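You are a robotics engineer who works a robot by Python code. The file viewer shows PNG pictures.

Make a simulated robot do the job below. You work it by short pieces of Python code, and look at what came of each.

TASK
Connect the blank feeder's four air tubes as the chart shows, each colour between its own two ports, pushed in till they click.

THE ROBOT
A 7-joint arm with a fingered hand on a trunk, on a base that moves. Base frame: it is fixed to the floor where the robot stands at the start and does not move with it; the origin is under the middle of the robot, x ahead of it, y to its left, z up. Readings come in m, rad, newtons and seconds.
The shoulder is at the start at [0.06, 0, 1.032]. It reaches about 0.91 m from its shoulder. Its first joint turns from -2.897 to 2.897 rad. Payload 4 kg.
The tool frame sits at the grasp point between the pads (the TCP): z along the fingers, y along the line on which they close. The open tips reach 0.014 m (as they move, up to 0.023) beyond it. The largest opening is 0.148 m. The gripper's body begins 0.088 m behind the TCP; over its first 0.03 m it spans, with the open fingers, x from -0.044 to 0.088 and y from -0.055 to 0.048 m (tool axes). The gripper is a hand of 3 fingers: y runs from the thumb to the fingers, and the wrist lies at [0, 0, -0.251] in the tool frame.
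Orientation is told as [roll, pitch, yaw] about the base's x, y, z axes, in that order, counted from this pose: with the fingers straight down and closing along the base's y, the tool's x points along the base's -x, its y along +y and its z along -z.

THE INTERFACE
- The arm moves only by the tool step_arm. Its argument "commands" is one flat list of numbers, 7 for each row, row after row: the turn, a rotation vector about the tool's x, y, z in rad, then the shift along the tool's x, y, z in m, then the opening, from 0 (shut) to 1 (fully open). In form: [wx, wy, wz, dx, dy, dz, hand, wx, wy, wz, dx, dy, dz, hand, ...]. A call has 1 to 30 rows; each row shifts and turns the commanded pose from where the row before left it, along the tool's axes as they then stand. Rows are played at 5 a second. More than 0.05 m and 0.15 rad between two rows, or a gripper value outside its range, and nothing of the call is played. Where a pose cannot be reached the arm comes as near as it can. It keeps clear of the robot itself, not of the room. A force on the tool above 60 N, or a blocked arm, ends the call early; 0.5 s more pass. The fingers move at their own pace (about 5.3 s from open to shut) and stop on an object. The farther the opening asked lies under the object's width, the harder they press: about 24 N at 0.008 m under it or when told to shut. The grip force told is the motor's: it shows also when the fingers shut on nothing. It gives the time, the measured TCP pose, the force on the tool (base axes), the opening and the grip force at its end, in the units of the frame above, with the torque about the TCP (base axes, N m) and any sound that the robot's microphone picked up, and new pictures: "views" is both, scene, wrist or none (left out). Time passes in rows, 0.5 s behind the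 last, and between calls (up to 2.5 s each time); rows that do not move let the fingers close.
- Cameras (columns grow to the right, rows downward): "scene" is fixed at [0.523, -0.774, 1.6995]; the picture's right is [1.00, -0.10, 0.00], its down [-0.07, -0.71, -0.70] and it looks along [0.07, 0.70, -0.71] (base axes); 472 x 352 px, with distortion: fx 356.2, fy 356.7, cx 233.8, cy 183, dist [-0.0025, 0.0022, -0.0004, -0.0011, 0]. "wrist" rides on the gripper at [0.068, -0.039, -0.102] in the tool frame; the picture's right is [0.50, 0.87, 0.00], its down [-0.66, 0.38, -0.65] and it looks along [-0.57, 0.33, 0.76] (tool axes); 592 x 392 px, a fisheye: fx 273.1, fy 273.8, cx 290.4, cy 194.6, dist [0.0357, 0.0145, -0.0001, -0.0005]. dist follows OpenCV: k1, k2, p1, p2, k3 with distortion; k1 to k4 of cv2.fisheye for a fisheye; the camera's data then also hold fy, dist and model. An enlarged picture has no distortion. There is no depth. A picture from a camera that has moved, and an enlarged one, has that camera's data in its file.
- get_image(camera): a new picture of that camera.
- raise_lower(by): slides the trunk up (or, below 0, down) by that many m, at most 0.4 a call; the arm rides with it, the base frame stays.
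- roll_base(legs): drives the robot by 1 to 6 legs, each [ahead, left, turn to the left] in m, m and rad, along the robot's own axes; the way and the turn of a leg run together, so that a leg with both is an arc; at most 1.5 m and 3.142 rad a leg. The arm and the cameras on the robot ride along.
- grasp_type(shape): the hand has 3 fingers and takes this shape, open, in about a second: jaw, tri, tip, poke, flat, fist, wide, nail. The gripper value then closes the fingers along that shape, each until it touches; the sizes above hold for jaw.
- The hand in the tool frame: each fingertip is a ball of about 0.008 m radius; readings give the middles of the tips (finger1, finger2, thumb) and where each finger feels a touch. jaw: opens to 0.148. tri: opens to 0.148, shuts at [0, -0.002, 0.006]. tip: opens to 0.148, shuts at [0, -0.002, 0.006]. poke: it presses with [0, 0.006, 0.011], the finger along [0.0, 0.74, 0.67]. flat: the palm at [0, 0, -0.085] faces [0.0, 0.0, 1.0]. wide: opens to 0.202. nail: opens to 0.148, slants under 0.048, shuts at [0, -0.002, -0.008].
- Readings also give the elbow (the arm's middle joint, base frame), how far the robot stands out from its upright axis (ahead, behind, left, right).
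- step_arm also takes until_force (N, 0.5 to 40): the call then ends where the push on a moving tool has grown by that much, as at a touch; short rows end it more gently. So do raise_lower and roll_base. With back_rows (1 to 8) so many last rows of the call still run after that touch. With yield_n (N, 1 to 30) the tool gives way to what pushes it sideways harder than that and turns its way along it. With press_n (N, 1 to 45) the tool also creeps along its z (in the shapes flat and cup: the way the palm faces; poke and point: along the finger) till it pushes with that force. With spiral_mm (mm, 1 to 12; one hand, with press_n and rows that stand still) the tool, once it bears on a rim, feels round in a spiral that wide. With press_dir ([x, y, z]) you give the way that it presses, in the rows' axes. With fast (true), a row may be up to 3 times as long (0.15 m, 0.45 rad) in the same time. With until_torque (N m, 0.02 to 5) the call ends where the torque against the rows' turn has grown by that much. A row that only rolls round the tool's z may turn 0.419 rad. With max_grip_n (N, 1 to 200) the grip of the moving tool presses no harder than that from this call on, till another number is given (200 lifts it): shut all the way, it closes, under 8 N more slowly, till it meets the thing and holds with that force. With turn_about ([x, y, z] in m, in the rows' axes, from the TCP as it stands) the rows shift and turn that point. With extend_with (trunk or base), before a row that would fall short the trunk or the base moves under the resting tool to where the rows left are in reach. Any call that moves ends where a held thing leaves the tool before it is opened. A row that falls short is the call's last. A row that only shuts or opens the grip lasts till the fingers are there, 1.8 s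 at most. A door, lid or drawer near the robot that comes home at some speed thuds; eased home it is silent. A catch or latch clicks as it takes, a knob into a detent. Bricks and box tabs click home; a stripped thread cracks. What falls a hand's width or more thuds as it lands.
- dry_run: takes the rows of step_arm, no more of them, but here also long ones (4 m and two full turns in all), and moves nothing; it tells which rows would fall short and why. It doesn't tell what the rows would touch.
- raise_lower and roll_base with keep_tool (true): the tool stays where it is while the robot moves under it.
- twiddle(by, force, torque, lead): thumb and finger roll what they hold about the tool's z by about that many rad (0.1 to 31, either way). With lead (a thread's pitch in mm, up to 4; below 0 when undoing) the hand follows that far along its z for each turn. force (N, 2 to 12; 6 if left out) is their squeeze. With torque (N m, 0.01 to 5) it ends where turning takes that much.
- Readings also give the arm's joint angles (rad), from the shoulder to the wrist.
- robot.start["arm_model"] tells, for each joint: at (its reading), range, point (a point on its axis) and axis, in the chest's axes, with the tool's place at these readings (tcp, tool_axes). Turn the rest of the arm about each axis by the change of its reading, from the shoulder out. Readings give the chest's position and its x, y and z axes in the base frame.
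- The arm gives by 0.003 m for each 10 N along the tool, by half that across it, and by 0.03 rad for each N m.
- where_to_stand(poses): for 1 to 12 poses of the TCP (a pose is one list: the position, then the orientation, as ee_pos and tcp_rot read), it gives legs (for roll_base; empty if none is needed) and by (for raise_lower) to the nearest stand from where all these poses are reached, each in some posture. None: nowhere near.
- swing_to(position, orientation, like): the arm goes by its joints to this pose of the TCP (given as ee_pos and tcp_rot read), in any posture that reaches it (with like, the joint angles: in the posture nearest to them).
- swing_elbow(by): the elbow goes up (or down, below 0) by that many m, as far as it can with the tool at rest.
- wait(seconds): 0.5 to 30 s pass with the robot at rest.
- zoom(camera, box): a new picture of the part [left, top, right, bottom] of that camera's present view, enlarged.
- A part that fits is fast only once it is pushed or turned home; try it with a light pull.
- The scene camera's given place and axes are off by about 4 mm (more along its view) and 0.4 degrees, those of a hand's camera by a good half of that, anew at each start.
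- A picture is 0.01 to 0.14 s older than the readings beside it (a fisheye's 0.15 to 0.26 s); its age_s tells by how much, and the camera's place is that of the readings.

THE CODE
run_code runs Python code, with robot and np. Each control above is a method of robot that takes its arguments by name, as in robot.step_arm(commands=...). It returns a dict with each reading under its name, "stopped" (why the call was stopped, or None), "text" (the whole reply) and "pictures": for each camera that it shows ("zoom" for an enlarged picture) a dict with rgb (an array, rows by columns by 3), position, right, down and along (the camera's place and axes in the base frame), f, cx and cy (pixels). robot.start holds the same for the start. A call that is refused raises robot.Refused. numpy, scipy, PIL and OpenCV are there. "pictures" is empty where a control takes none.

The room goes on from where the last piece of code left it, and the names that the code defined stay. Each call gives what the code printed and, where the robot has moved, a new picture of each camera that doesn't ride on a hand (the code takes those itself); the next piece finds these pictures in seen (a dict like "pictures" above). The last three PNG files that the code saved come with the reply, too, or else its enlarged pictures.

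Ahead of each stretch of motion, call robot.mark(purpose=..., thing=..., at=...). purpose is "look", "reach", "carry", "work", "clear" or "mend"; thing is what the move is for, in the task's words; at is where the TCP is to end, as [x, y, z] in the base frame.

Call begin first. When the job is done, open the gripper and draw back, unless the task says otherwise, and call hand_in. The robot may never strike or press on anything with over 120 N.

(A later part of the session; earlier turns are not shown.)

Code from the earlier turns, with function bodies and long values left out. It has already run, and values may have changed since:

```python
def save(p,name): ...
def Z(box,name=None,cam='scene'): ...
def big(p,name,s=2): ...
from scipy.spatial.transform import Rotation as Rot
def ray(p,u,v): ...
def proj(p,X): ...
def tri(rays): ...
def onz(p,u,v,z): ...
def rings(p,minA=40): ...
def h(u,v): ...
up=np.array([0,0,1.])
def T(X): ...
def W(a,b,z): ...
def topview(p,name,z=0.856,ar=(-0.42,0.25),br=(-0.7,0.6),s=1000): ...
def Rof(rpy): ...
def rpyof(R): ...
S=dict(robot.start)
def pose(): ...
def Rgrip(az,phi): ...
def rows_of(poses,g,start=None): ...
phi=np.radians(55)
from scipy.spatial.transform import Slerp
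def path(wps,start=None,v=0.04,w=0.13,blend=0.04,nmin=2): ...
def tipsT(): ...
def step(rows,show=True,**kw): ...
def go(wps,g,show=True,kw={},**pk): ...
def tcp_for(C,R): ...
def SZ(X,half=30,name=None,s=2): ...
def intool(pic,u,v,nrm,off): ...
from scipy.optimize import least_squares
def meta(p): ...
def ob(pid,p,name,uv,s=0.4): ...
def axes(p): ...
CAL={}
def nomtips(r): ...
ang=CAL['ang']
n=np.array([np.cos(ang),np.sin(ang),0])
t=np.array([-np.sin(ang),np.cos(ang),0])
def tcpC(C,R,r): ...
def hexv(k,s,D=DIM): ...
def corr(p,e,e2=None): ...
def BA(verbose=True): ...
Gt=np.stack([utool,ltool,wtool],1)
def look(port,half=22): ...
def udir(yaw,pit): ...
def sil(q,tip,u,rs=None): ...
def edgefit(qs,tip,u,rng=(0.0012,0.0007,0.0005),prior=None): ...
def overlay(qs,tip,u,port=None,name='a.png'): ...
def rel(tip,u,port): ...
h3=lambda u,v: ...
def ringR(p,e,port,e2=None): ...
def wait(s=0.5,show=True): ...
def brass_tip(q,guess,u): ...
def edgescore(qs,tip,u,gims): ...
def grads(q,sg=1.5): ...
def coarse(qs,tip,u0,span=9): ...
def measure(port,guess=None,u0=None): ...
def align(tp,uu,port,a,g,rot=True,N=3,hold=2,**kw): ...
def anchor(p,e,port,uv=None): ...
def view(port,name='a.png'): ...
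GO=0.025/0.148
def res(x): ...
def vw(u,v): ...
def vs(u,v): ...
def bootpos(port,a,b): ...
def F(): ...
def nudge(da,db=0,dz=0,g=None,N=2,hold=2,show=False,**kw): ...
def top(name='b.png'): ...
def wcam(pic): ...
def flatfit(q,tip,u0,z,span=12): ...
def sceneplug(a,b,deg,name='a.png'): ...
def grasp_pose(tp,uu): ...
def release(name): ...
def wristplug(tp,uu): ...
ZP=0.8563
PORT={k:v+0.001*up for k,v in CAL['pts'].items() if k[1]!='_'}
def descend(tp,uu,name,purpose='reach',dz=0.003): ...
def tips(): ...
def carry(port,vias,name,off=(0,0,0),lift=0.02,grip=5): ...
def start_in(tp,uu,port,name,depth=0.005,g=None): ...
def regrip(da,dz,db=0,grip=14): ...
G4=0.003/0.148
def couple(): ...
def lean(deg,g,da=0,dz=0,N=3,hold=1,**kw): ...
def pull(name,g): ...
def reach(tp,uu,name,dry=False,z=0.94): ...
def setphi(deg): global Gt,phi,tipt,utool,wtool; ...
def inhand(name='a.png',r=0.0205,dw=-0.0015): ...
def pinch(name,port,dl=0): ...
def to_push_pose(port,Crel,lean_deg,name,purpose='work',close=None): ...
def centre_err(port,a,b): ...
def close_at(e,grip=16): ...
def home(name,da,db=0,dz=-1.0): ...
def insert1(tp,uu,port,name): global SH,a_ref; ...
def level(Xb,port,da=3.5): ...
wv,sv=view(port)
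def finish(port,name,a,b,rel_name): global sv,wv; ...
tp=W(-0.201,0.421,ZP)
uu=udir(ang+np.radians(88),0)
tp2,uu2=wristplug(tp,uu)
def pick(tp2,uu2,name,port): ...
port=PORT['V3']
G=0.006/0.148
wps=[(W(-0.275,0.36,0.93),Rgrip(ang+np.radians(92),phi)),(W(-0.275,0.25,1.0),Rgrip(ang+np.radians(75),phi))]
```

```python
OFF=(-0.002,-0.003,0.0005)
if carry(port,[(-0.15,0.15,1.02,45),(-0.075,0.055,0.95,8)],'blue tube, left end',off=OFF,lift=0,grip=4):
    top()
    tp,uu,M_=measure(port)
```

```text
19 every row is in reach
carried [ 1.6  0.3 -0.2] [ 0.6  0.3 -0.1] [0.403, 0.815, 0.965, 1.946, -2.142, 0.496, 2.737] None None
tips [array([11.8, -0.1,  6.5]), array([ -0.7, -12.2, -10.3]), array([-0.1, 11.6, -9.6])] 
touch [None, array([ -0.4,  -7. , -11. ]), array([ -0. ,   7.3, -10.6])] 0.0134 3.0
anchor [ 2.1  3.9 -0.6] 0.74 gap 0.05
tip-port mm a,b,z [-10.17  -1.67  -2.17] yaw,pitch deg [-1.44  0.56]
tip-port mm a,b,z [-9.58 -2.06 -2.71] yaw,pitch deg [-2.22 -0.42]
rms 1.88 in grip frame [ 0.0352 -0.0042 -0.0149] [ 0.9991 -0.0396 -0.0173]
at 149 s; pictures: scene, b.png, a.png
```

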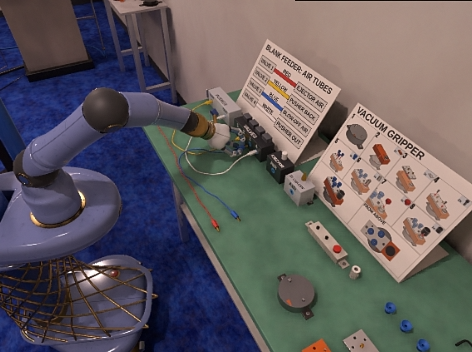

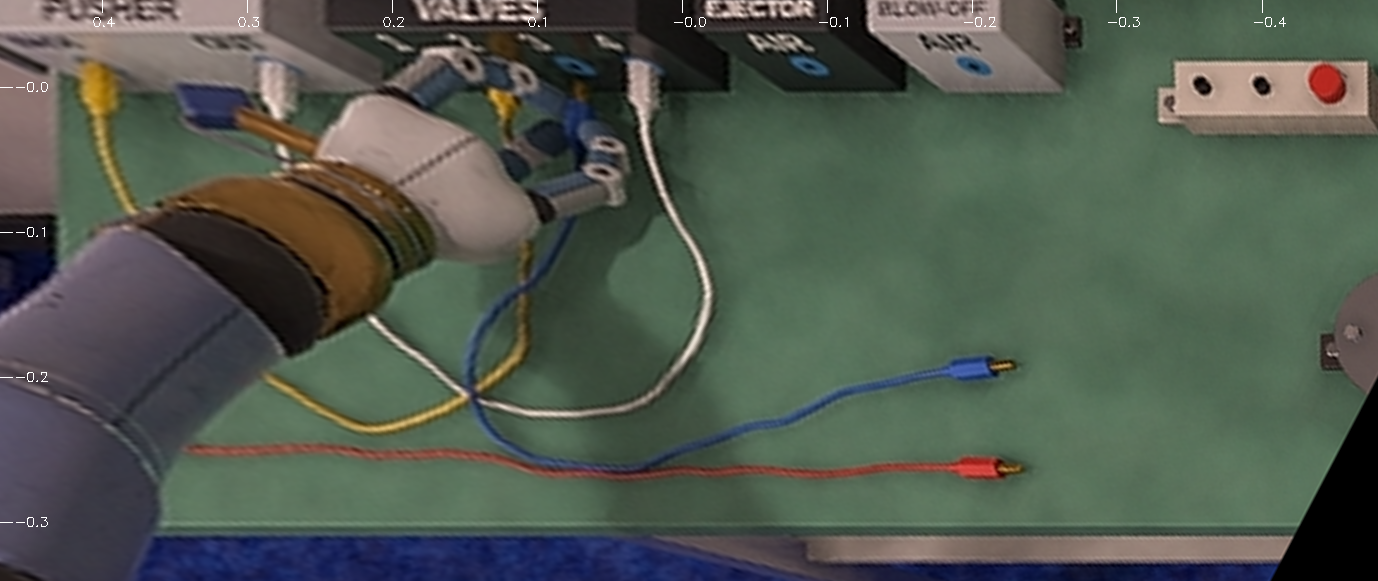

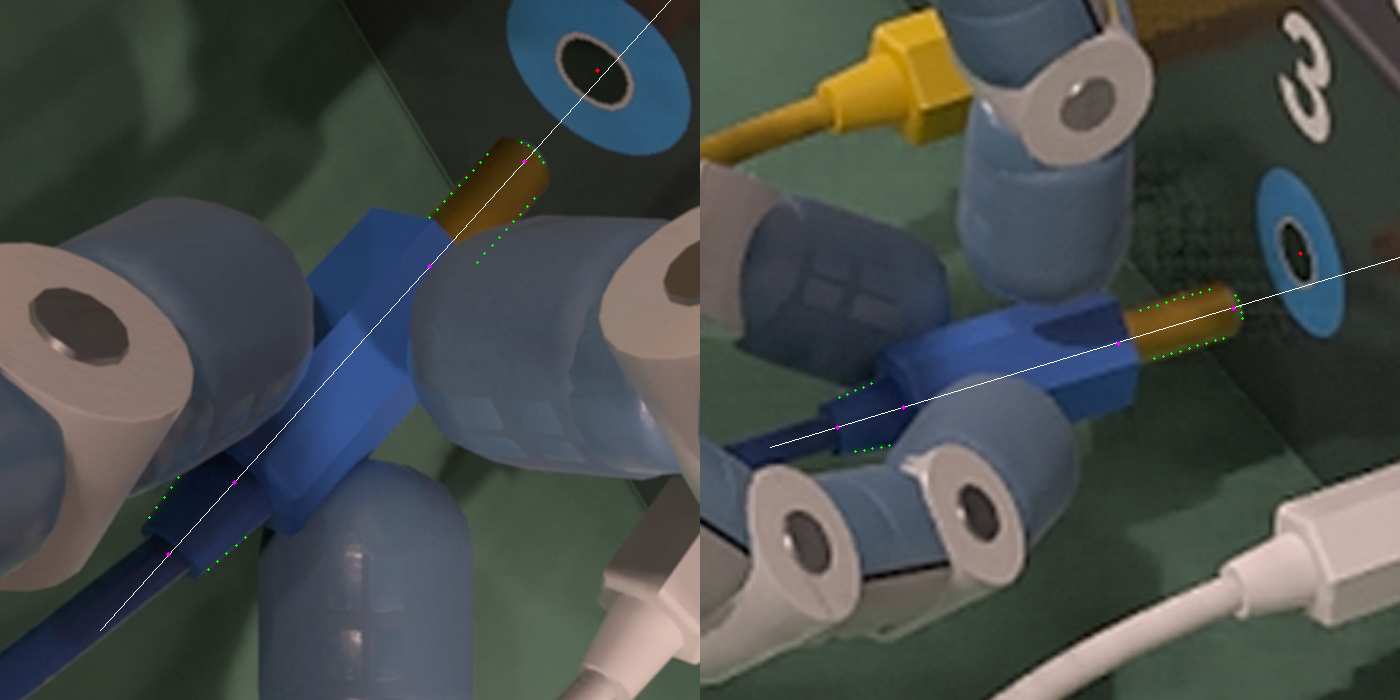

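```python
def insert1(tp,uu,port,name):
    global a_ref,SH,wv,sv
    p,R=pose();a_ref=(tp-port)@n-(p-port)@n;SH=M_[2]['position']-corr(M_[0],CAL['ew'])['position']
    start_in(tp,uu,port,name,depth=0.004)
    wv,sv=view(port,'b.png')
    if F()[0]<-3: print('RESISTS');return False
    return True
insert1(tp+0.0002*up+0.00015*t,uu,port,'blue tube into VALVE 3');print(S['joint angles'])
```

```text
in [-0.4  1.5 -0.5] [-2.2 -0.1 -0.1] None
tips [array([11.8, -0.1,  6.5]), array([ -0.7, -12.2, -10.3]), array([-0.1, 11.6, -9.6])] 
touch [None, array([ -0.5,  -7.5, -11.4]), array([ -0.5,   7. , -10.8])] 0.0134 3.1
[0.387, 0.826, 0.942, 1.894, -2.11, 0.436, 2.672]
at 151 s; pictures: scene, b.png
```

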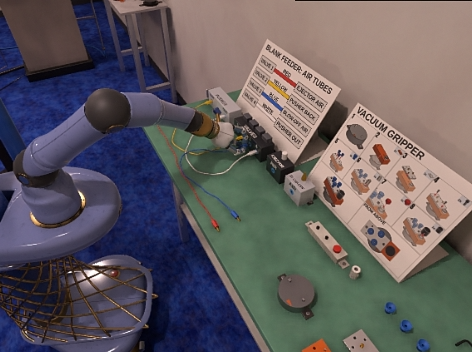

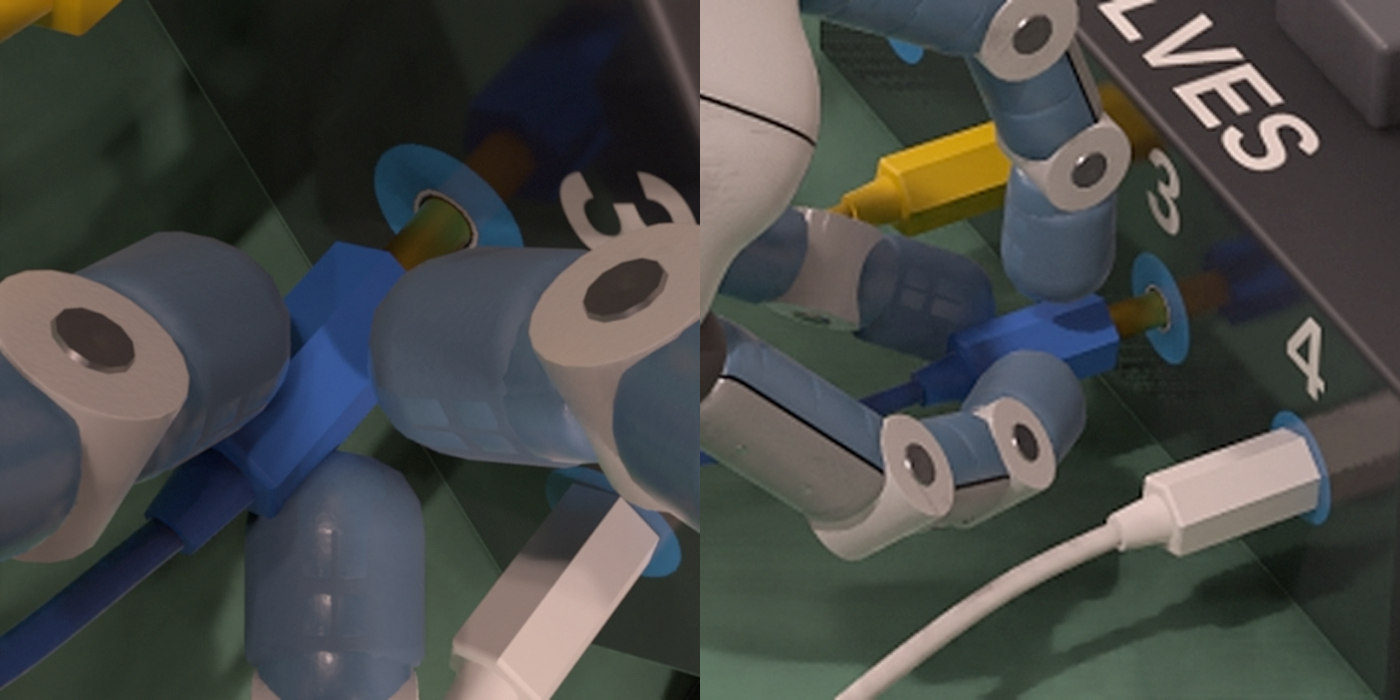

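```python
def to_push_pose(port,Crel,lean_deg,name,purpose='work'):
    global wv,sv
    p,R=pose();f=F();pc=p-(f[0]/2100)*n-(f[2]/2500)*up-(f[1]/3000)*t
    Rn_=Rgrip(ang,np.radians(lean_deg));tg=tcpC(port-SH+(Crel[0]*n+Crel[1]*t+Crel[2]*up)/1000,Rn_,0.0135)
    ps=[(pc,R)]+path([(tg,Rn_)],start=(pc,R),v=0.008,w=0.11);ps+=[ps[-1]]*2
    gs=[0.019/0.148]+[0.0225/0.148]*(len(ps)-1)
    d=robot.dry_run(commands=rows_of(ps+[(tg+0.02*n+0.004*up,Rn_)],GO,start=(pc,R)))['text'];assert d.startswith('every row'),d
    robot.mark(purpose=purpose,thing=name,at=tg.tolist())
    r=step(rows_of(ps,gs,start=(pc,R)),show=False);setphi(lean_deg);print('at',np.round((T(pose()[0])-T(tg))*1000,1),F(),r['stopped'],S['joint angles']);tips()
    wv,sv=view(port)
to_push_pose(port,(-33,0.5,-8.5),65,'blue tube into VALVE 3')
```

```text
at [-1.6 -2.7  1.6] [-0.1 -0.2  0.6] None [0.606, 1.251, 1.21, 2.068, -2.806, 0.883, 2.869]
tips [array([13.1,  0.5, 14.5]), array([  1.5, -16.5, -11.5]), array([  1.3,  16.7, -11.2])] 
touch [] 0.0225 0.1
at 154 s; pictures: scene, a.png
```

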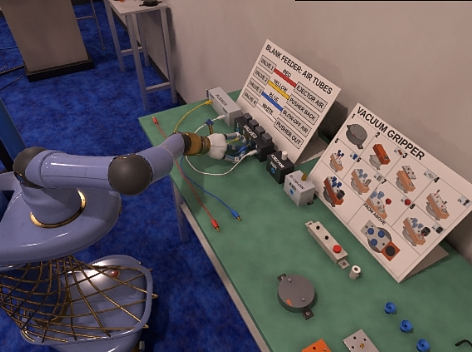

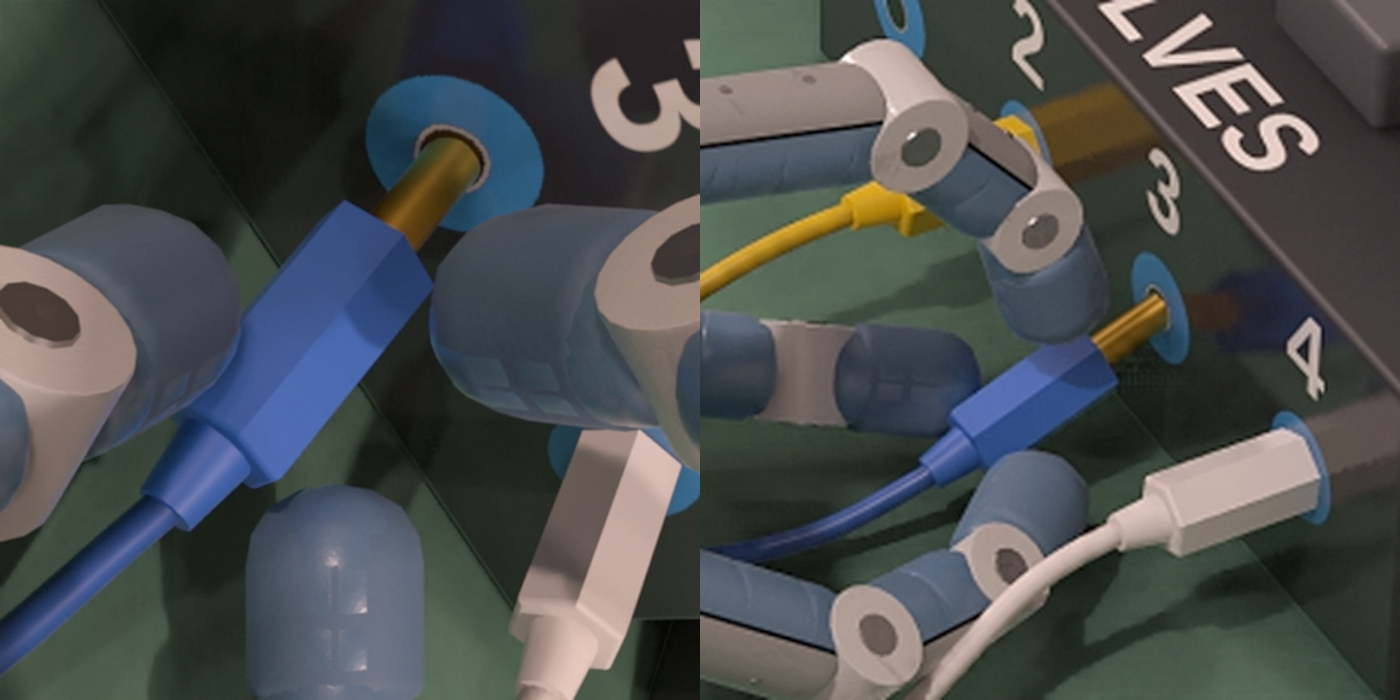

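```python
e,Xb=centre_err(port,(167,509),(930,473));print(S['elbow'],T(S['elbow']))
```

```text
boot-port [-44.2308  -2.6635 -15.8637] gap 0.622453983290813
C now [-35.0692  -2.1776  -7.1598] move [ 2.1557  0.1957 -8.7728] sh [ 0.0016  0.0039 -0.0008]
[0.3439, -0.1544, 1.1261] [-0.4581 -0.1799  1.1261]
at 154 s; pictures: none, as the robot has not moved
```

```python
p,R=pose();d=(2.3*n+0.6*t-7.7*up)/1000
ps=[(p+0.4*d,R),(p+0.8*d,R)]+[(p+d,R)]*4
print(robot.dry_run(commands=rows_of(ps,GO))['text'].split('\n')[0])
r=step(rows_of(ps,[0.0225/0.148]*4+[G4]*2),show=False,max_grip_n=6);print(np.round(T(pose()[0])*1000,1),F(),couple(),S['joint angles']);tips()
wv,sv=view(port)
```

```text
every row is in reach
[-37.   42.2 872.4] [-0.4  0.4  0.5] [ 0.02  0.   -0.02] [0.627, 1.354, 1.26, 2.058, -2.812, 0.916, 2.765]
tips [array([ 9.7, -0.6,  9.7]), array([  2.8, -11.6,  -7.9]), array([ 2.8, 12.7, -9.7])] 
touch [array([ 8.1, -1.2,  3.7]), array([ 1.7, -5.2, -5. ]), array([ 2.7,  7.2, -6.7])] 0.0143 4.4
at 156 s; pictures: scene, a.png
```

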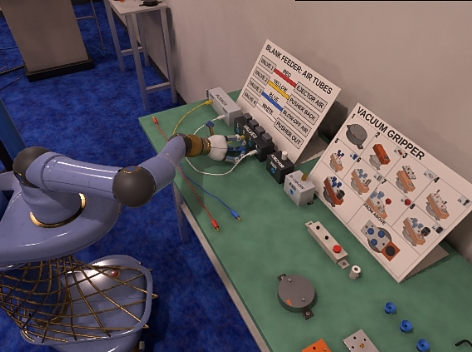

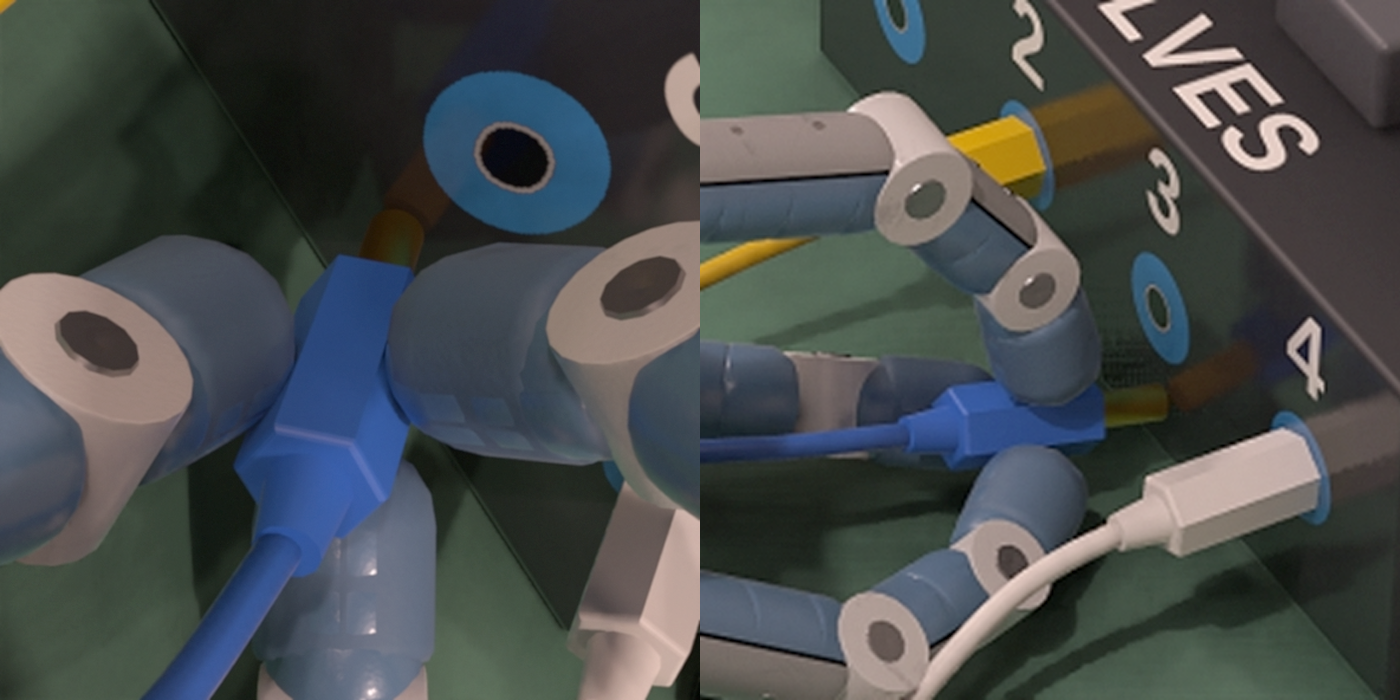

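```python
robot.mark(purpose='mend',thing='blue tube into VALVE 3',at=(pose()[0]-0.007*n+0.016*up).tolist())
p,R=pose();Rn_=Rgrip(ang,np.radians(68))
ps=path([(p-0.005*n+0.004*up,R),(p-0.007*n+0.016*up+0.001*t,Rn_)],v=0.008,blend=0.004);ps+=[ps[-1]]*2
print(robot.dry_run(commands=rows_of(ps,GO))['text'].split('\n')[0])
r=step(rows_of(ps,G4),show=False);setphi(68);print(F(),S['joint angles']);tips()
p,R=pose();u0=udir(ang,np.radians(-5));g=p+R@Gt@np.array([0.002,0,-0.003])+0.035*u0
tp,uu,M_=measure(port,g,u0)
```

```text
every row is in reach
[0.6 0.  0.3] [0.689, 1.501, 1.372, 2.107, -2.862, 0.995, 2.62]
tips [array([ 9.2, -0.6, 10.2]), array([  3.2, -11.6,  -7.8]), array([ 3.3, 12.7, -9.5])] 
touch [array([ 7.7, -0.2,  3.7]), array([ 3.8, -5.5, -4.8]), array([ 3.2,  6.6, -5.5])] 0.0138 4.4
anchor [ 0.2  2.9 -1.9] 0.69 gap 0.85
tip-port mm a,b,z [-9.54 -4.62  3.46] yaw,pitch deg [-4.5 -6.5]
tip-port mm a,b,z [-8.89 -4.7   2.77] yaw,pitch deg [-4.85 -7.53]
rms 1.57 in grip frame [ 0.0345 -0.0036 -0.0058] [ 0.9873 -0.0838 -0.1351]
at 157 s; pictures: scene, a.png
```

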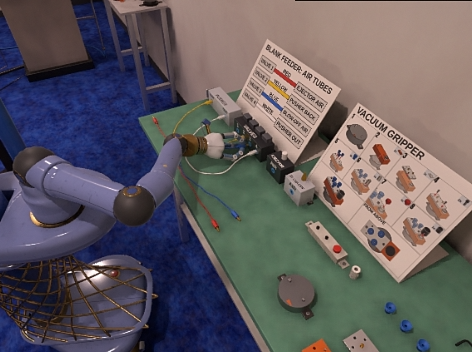

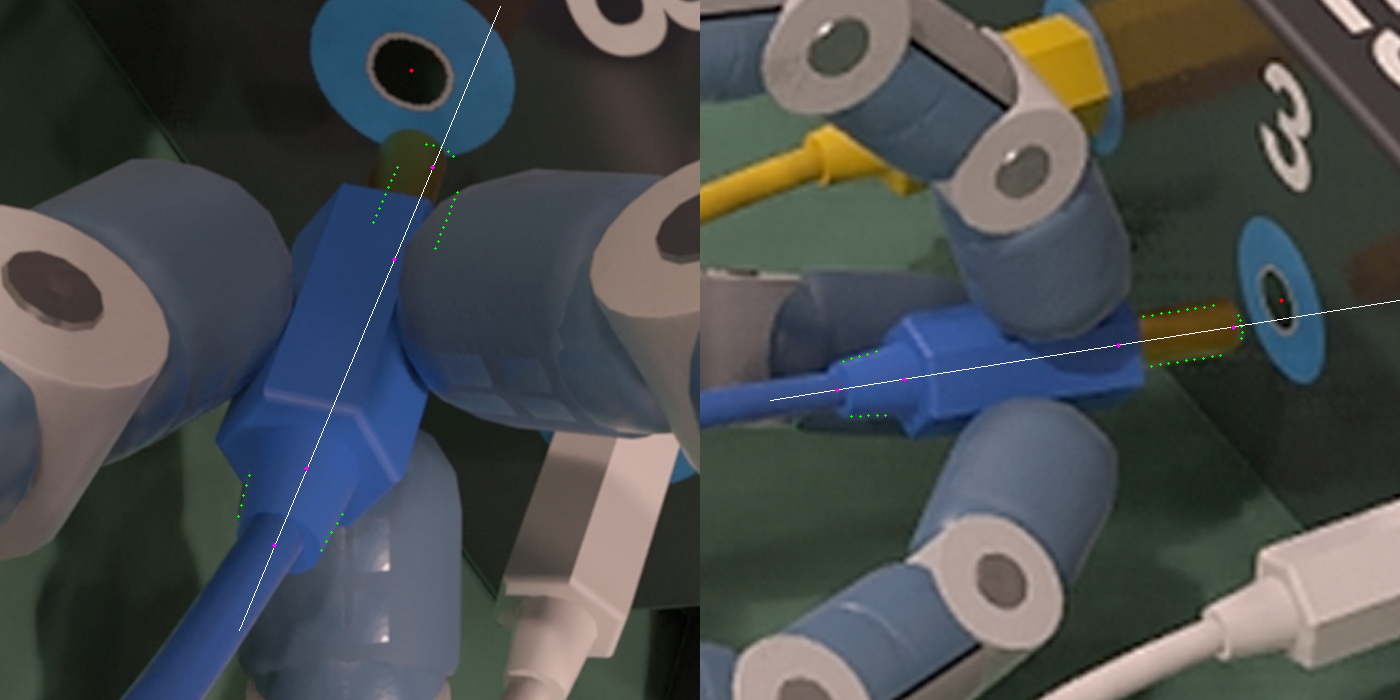

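```python
def ov2px(q,tip,u,port,x,y):
    pts=np.array([proj(q,tip+0.012*u),proj(q,tip-0.056*u),proj(q,port)]);c=(pts.max(0)+pts.min(0))/2;hw=(pts.max(0)-pts.min(0)).max()/2*1.25;k=350/hw
    return (np.array([x%700,y])-350)/k+c
qw,qs_=M_[2:]
t1,e1=tri([ray(qw,*ov2px(qw,tp,uu,port,414,153)),ray(qs_,*ov2px(qs_,tp,uu,port,1234,326))])
b1,e2=tri([ray(qw,*ov2px(qw,tp,uu,port,279,541)),ray(qs_,*ov2px(qs_,tp,uu,port,837,390))]);print(e1,e2,np.linalg.norm(t1-b1))
u1=(t1-b1)/np.linalg.norm(t1-b1);rel(t1,u1,port)
t2,u2,f=edgefit([qw,qs_],t1,u1,rng=(0.0005,0.0004));rel(t2,u2,port);overlay([qw,qs_],t2,u2,port);print(S['elbow'])
```

```text
[0.0001662927027080745, 0.00016629270270802405] [0.00020372745077621107, 0.00020372745077633597] 0.048868903961481344
tip-port mm a,b,z [-7.97 -3.33  1.47] yaw,pitch deg [-3.11 -9.13]
tip-port mm a,b,z [-8.12 -3.45  1.57] yaw,pitch deg [-3.18 -9.15]
[0.3413, -0.1831, 1.0488]
at 157 s; pictures: a.png
```

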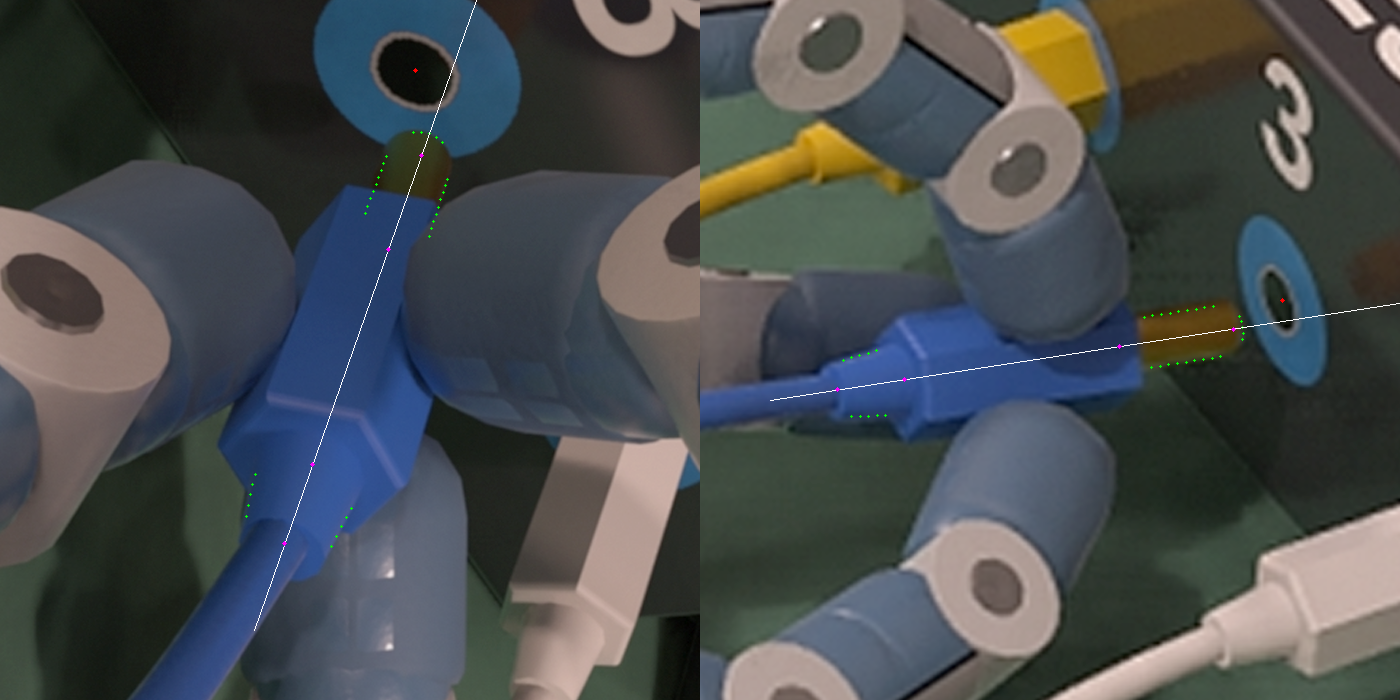

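```python
p,R=pose();d=port-t2;lat=d-(d@n)*n+0.0003*up;a0=-(d@n)
ps=[(p+0.7*lat+0.0015*n,R),(p+lat+0.004*n,R),(p+lat+(-0.001-a0)*n,R),(p+lat+(0.0022-a0)*n,R),(p+lat+(0.0022-a0)*n,R),(p+lat+(0.0022-a0)*n,R)]
print(robot.dry_run(commands=rows_of(ps+[(ps[-1][0]-0.005*up,R),(ps[-1][0]-0.005*up+0.02*n,R)],GO))['text'].split('\n')[0])
robot.mark(purpose='work',thing='blue tube into VALVE 3',at=(ps[-1][0]-0.005*up+0.012*n).tolist())
r=step(rows_of(ps,G4),show=False);print(F(),S['joint angles'],S['elbow']);tips()
wv,sv=view(port)
```

```text
every row is in reach
[-1.1 -0.3 -0.2] [0.672, 1.566, 1.41, 2.068, -2.854, 1.002, 2.543] [0.3462, -0.1799, 1.0262]
tips [array([ 9.2, -0.6, 10.2]), array([  3.2, -11.6,  -7.8]), array([ 3.3, 12.7, -9.5])] 
touch [array([8. , 0.7, 4.5]), array([ 3.4, -4.8, -5. ]), array([ 3.2,  6.5, -5.8])] 0.0138 4.6
at 159 s; pictures: scene, a.png
```

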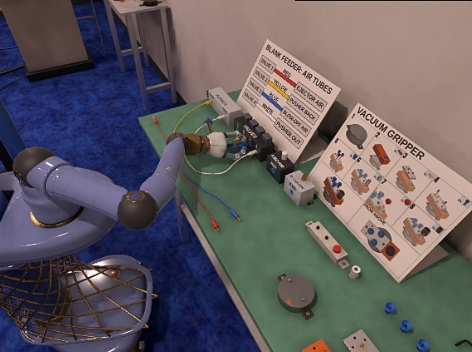

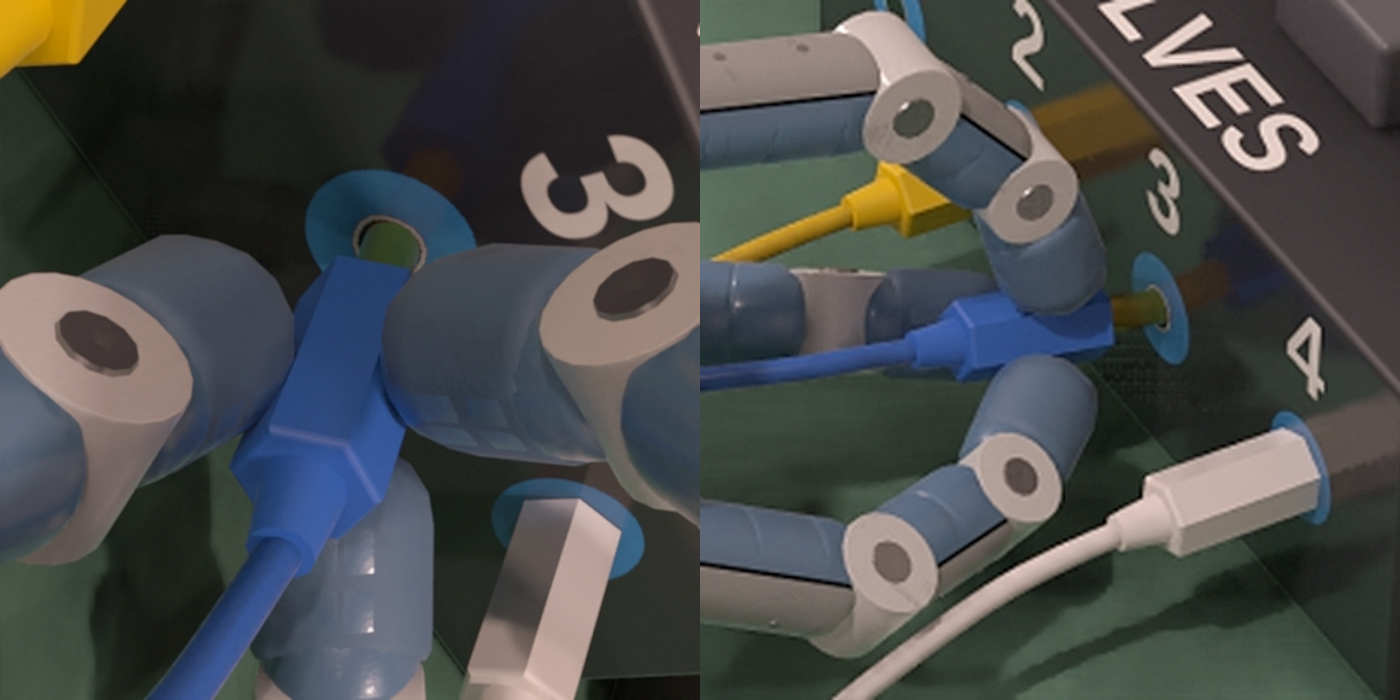

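```python
nudge(1.2,-1.6,-5.3,g=G4,N=3,hold=0)
nudge(1.5,0,0,g=G4,N=2,hold=2,max_grip_n=16);print(couple(),S['joint angles'],S['elbow']);tips()
wv,sv=view(port)
```

```text
T [-32.4  44.6 881.4] F [-2.8  1.4  1.9] grip 0.0134 5.5 []
T [-33.4  47.2 883. ] F [-2.5  0.5  3.8] grip 0.0129 15.8 []
[ 0.06  0.   -0.01] [0.677, 1.606, 1.422, 2.061, -2.869, 1.004, 2.508] [0.3423, -0.1842, 1.0142]
tips [array([ 8.4, -1.2,  9.4]), array([  2.2, -11. ,  -5.7]), array([ 2.8, 10.3, -7.7])] 
touch [array([10.3,  0.4,  4.8]), array([ 3.1, -6.1, -4.6]), array([ 2.2,  6.4, -4.2])] 0.0129 15.8
at 161 s; pictures: scene, a.png
```

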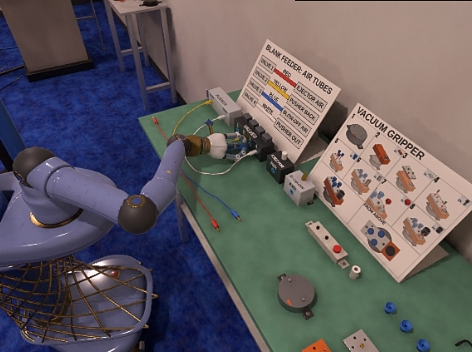

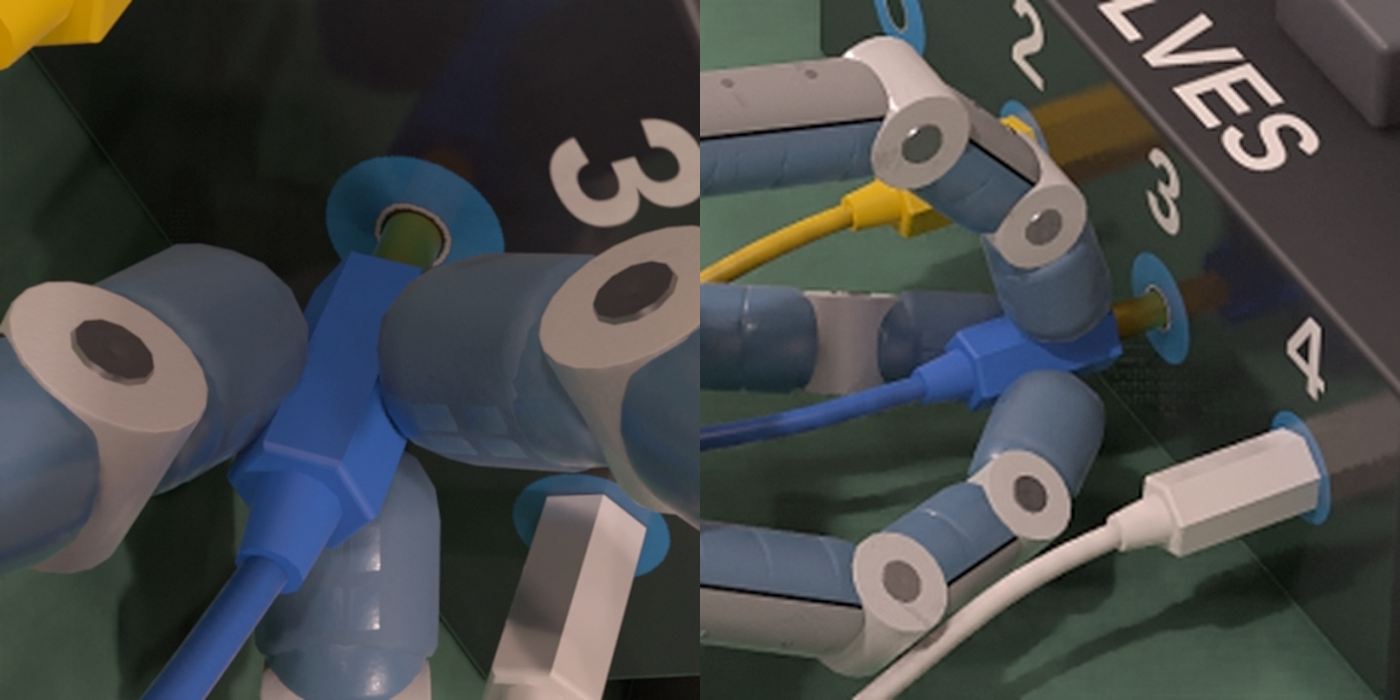

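```python
print(finish(port,'blue tube into VALVE 3',(269,574),(921,385),'blue tube, left end'));print(S['joint angles'],S['elbow'])
```

```text
boot-port [-44.9778  -0.2472   1.1406] gap 0.24892180646051287
T [-20.8  45.2 883.2] F [-14.    0.9   5.7] grip 0.0136 15.9 ['heard: snap']
couple [-0.01 -0.15 -0.04]
tips [array([ 8.4, -1.2,  9.4]), array([  1.9, -10.3,  -7.1]), array([ 2.8, 10.3, -7.7])] 
touch [array([10.7,  0.4,  5.1]), array([ 2.1, -6.1, -5. ]), array([ 2.7,  6.9, -4.8])] 0.0136 15.9
T [-22.2  45.6 883.2] F [4.4 0.2 6.7] grip 0.013 16.0 []
released [ 0.3 -0.4  0.4] 0.0242 None None
True
[0.7, 1.578, 1.456, 2.112, -2.822, 1.033, 2.503] [0.3416, -0.1907, 1.0257]
at 166 s; pictures: scene, a.png, b.png
```

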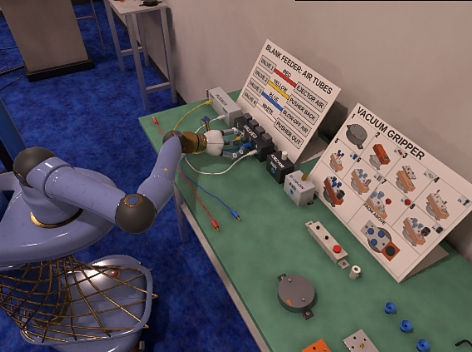

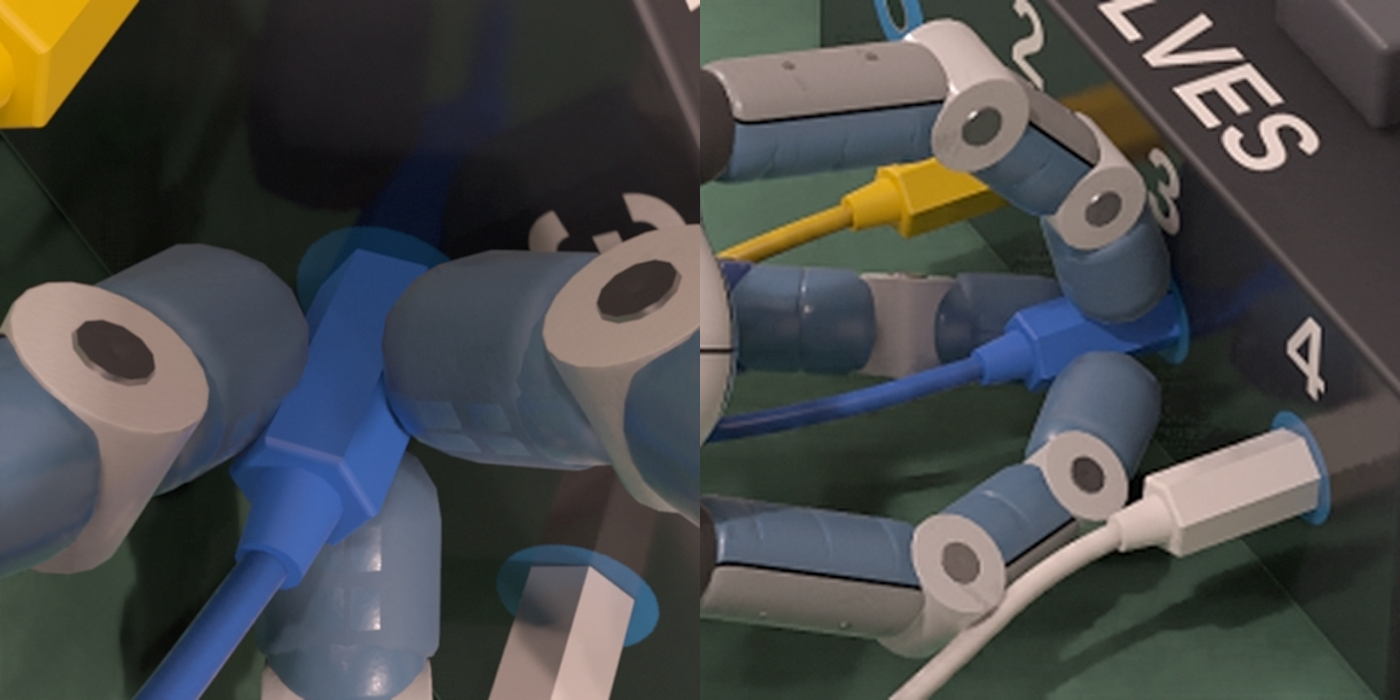

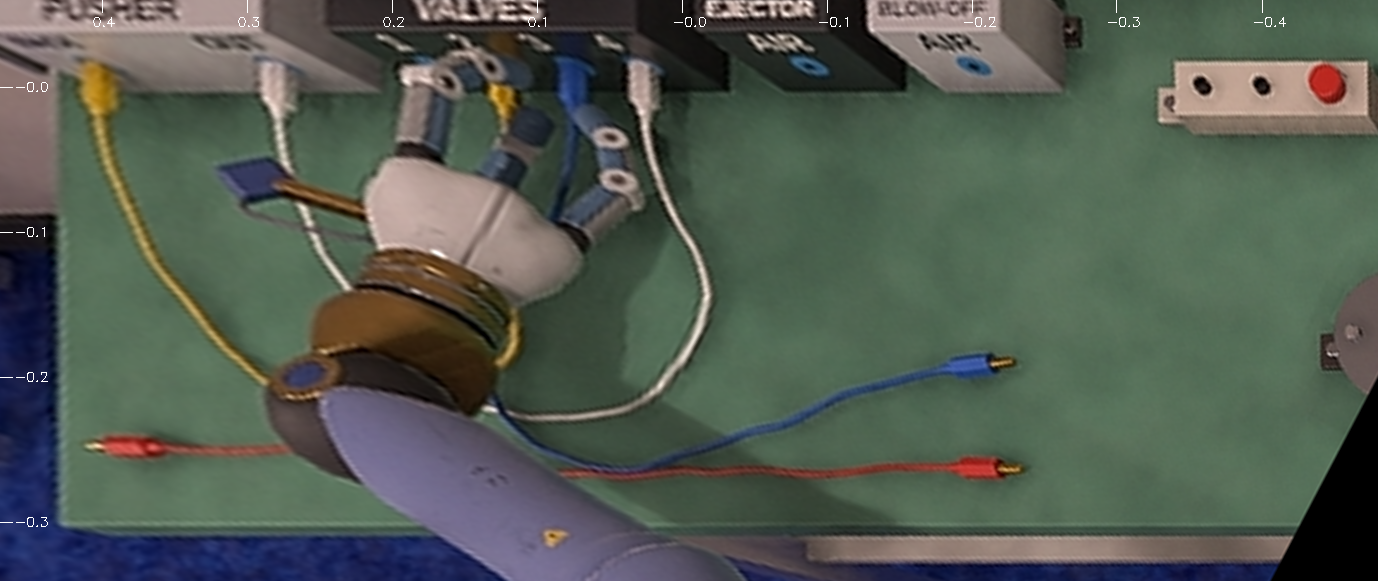

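```python
G=0.010/0.148
tp,uu=sceneplug(-0.19,-0.228,-85,'c.png')
setphi(56)
tp=tp-0.0035*n-0.0025*t
def reach(tp,uu,name,z=0.94,split=None):
    tg,Rg,u,l=grasp_pose(tp,uu);pre=tg+0.026*up+0.012*l-0.012*u;p,R=pose()
    def mixR(f): return Slerp([0,1],Rot.from_matrix([R,Rg]))([f]).as_matrix()[0]
    a=p+0.2*(pre-p)-0.015*n;a[2]=z;b=p+0.85*(pre-p);b[2]=z-0.01
    wps=[(a,mixR(0.15)),(b,mixR(0.9)),(pre,Rg)]
    ps=path(wps,v=0.04,w=0.125);ps=ps+[ps[-1]]*2
    d=robot.dry_run(commands=rows_of(ps+[(tg,Rg)],GO))['text'];print(len(ps),d.split('\n')[0])
    assert d.startswith('every row'),d
    robot.mark(purpose='reach',thing=name,at=tg.tolist())
    rows=rows_of(ps,GO)
    if split:
        r=step(rows[:7*split],show=False);print('elbow',T(S['elbow']),S['joint angles'],r['stopped']);assert S['elbow'][2]>0.98 and not r['stopped'];rows=rows[7*split:]
    r=step(rows,show=False);print('err',np.round((T(pose()[0])-T(pre))*1000,1),S['joint angles'],'elbow',T(S['elbow']),r['stopped'],S.get('heard'))
reach(tp,uu,'blue tube, right end',split=8)
tp2,uu2=wristplug(tp,uu)
```

```text
plug tip [-189.2 -229.   855.1] dir -83.0 rms 1.81
16 would fall short: row 11, 12, 13 (row 11: joint 6, 7 at its end (1 is at the shoulder); short by 0.009 m and 0.07 rad; another posture of the arm reaches the last pose; with extend_with the robot looks for a place from which the rows are in reach)
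Traceback (most recent call last):
  File "code93", line 19, in <module>
    reach(tp,uu,'blue tube, right end',split=8)
    ~~~~~^^^^^^^^^^^^^^^^^^^^^^^^^^^^^^^^^^^^^^
  File "code93", line 13, in reach
    assert d.startswith('every row'),d
           ~~~~~~~~~~~~^^^^^^^^^^^^^
AssertionError: would fall short: row 11, 12, 13 (row 11: joint 6, 7 at its end (1 is at the shoulder); short by 0.009 m and 0.07 rad; another posture of the arm reaches the last pose; with extend_with the robot looks for a place from which the rows are in reach)
fingertips at the last pose, as now bent (base frame): [[0.6, -0.084, 0.888], [0.576, -0.078, 0.862], [0.608, -0.06, 0.862]]
at 166 s; pictures: scene, c.png
```

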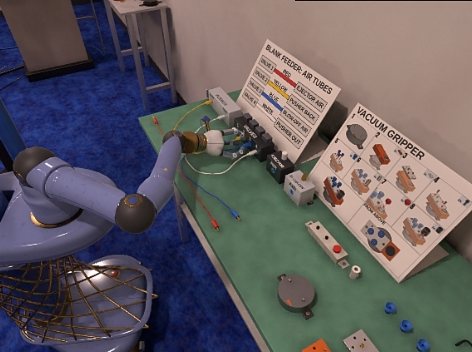

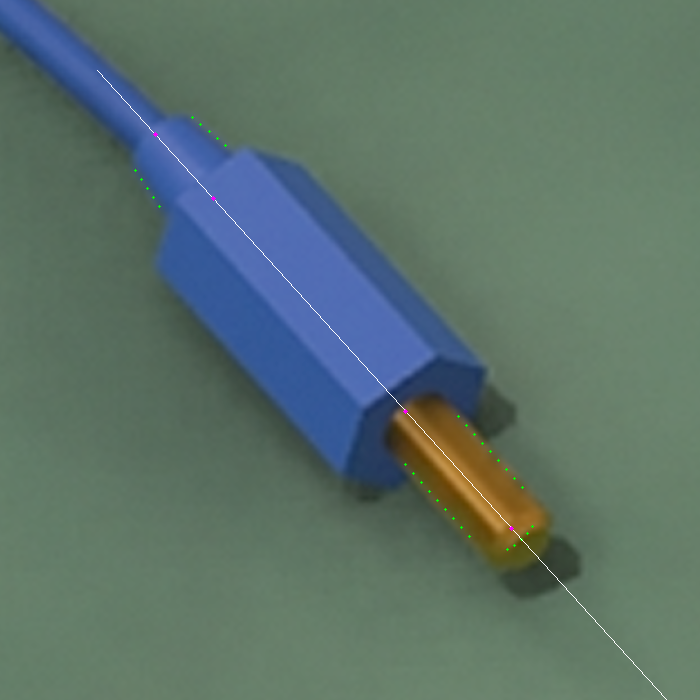

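```python
AM=robot.start['arm_model'];q0=np.array(AM['at']);PT=np.array(AM['point']);AX=np.array(AM['axis']);AX/=np.linalg.norm(AX,axis=1)[:,None];RG=np.array(AM['range'])
def fk(q):
    R=np.eye(3);o=np.zeros(3);pts=[]
    for i in range(7):
        pts.append(R@PT[i]+o);Q=Rot.from_rotvec(AX[i]*(q[i]-q0[i])).as_matrix();o=o+R@(PT[i]-Q@PT[i]);R=R@Q
    c=np.array(S['chest position']);return R@AM['tcp']+o+c,R@np.array(AM['tool_axes']).T,np.array(pts)+c
def ik(p,R,seed,j3):
    def f(x):
        q=np.r_[x[:2],j3,x[2:]];a,B,_=fk(q);return np.r_[(a-p)*5,Rot.from_matrix(B@R.T).as_rotvec()]
    s=least_squares(f,np.r_[seed[:2],seed[3:]]);return np.r_[s.x[:2],j3,s.x[2:]],s.cost
print(fk(S['joint angles'])[0],S['ee_pos'])
tg,Rg,u,l=grasp_pose(tp,uu)
for nm,p_,R_,seed in [('Bn',tg,Rg,[0,0.8,0,1.5,-0.7,0.9,2.9]),('BL56',PORT['BL']-0.047*n+0.012*up,Rgrip(ang,phi),[0.3,0.8,0,1.6,-0.3,-0.5,1.5]),('BL68',PORT['BL']-0.03*n+0.004*up,Rgrip(ang,np.radians(68)),[0.3,0.8,0,1.6,-0.3,-0.5,1.5])]:
    for j3 in (-1,-0.5,0,0.5,1,1.4):
        q,c=ik(p_,R_,np.array(seed),j3);print(nm,np.round(q,2),round(c,5),np.round(T(fk(q)[2][3]),2))
```

```text
[0.643  0.2104 0.8996] [0.6419, 0.2097, 0.8984]
Bn [-0.99  1.01 -1.    1.9  -0.46  0.4   2.9 ] 0.0 [-0.4   0.21  1.19]
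Bn [-0.65  0.76 -0.5   1.9  -1.16  0.68  3.41] 0.0 [-0.41  0.12  1.25]
Bn [-0.25  0.69  0.    1.9  -1.43  0.95  3.51] 0.0 [-0.42  0.04  1.27]
Bn [ 0.14  0.76  0.5   1.9  -1.62  1.22  3.53] 0.0 [-0.43 -0.04  1.25]
Bn [ 0.48  1.01  1.    1.9  -1.87  1.59  3.46] 0.0 [-0.45 -0.14  1.19]
Bn [ 0.65  1.42  1.4   1.9  -2.24  2.    3.24] 0.0 [-0.46 -0.2   1.08]
BL56 [-0.42  1.06 -1.    1.66 -0.98 -1.08  2.27] 0.0 [-0.36  0.05  1.18]
BL56 [-0.12  0.83 -0.5   1.66 -1.17 -0.78  2.06] 0.0 [-0.41 -0.02  1.24]
BL56 [ 0.23  0.76  0.    1.66 -1.29 -0.52  1.91] 0.0 [-0.45 -0.08  1.25]
BL56 [ 0.59  0.83  0.5   1.66 -1.36 -0.26  1.74] 0.0 [-0.5  -0.14  1.24]
BL56 [ 0.89  1.06  1.    1.66  1.27 -0.09 -1.2 ] 0.0 [-0.54 -0.21  1.18]
BL56 [ 1.03  1.4   1.4   1.66 -1.83  0.46  1.55] 0.0 [-0.57 -0.25  1.08]
BL68 [-0.43  1.19 -1.    1.67 -0.64 -1.24  2.13] 0.0 [-0.34  0.05  1.14]
BL68 [-0.12  0.94 -0.5   1.67 -0.83 -0.98  1.81] 0.0 [-0.39 -0.02  1.2 ]
BL68 [ 0.24  0.87  0.    1.67 -0.93 -0.75  1.56] 0.0 [-0.44 -0.09  1.22]
BL68 [ 0.6   0.94  0.5   1.67 -0.94 -0.5   1.25] 0.0 [-0.49 -0.16  1.2 ]
BL68 [ 0.91  1.19  1.    1.67 -0.5  -0.23  0.43] 0.0 [-0.54 -0.23  1.14]
BL68 [ 1.05  1.55  1.4   1.67 -2.36  0.31  1.91] 0.0 [-0.58 -0.26  1.03]
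at 166 s; pictures: none, as the robot has not moved
```

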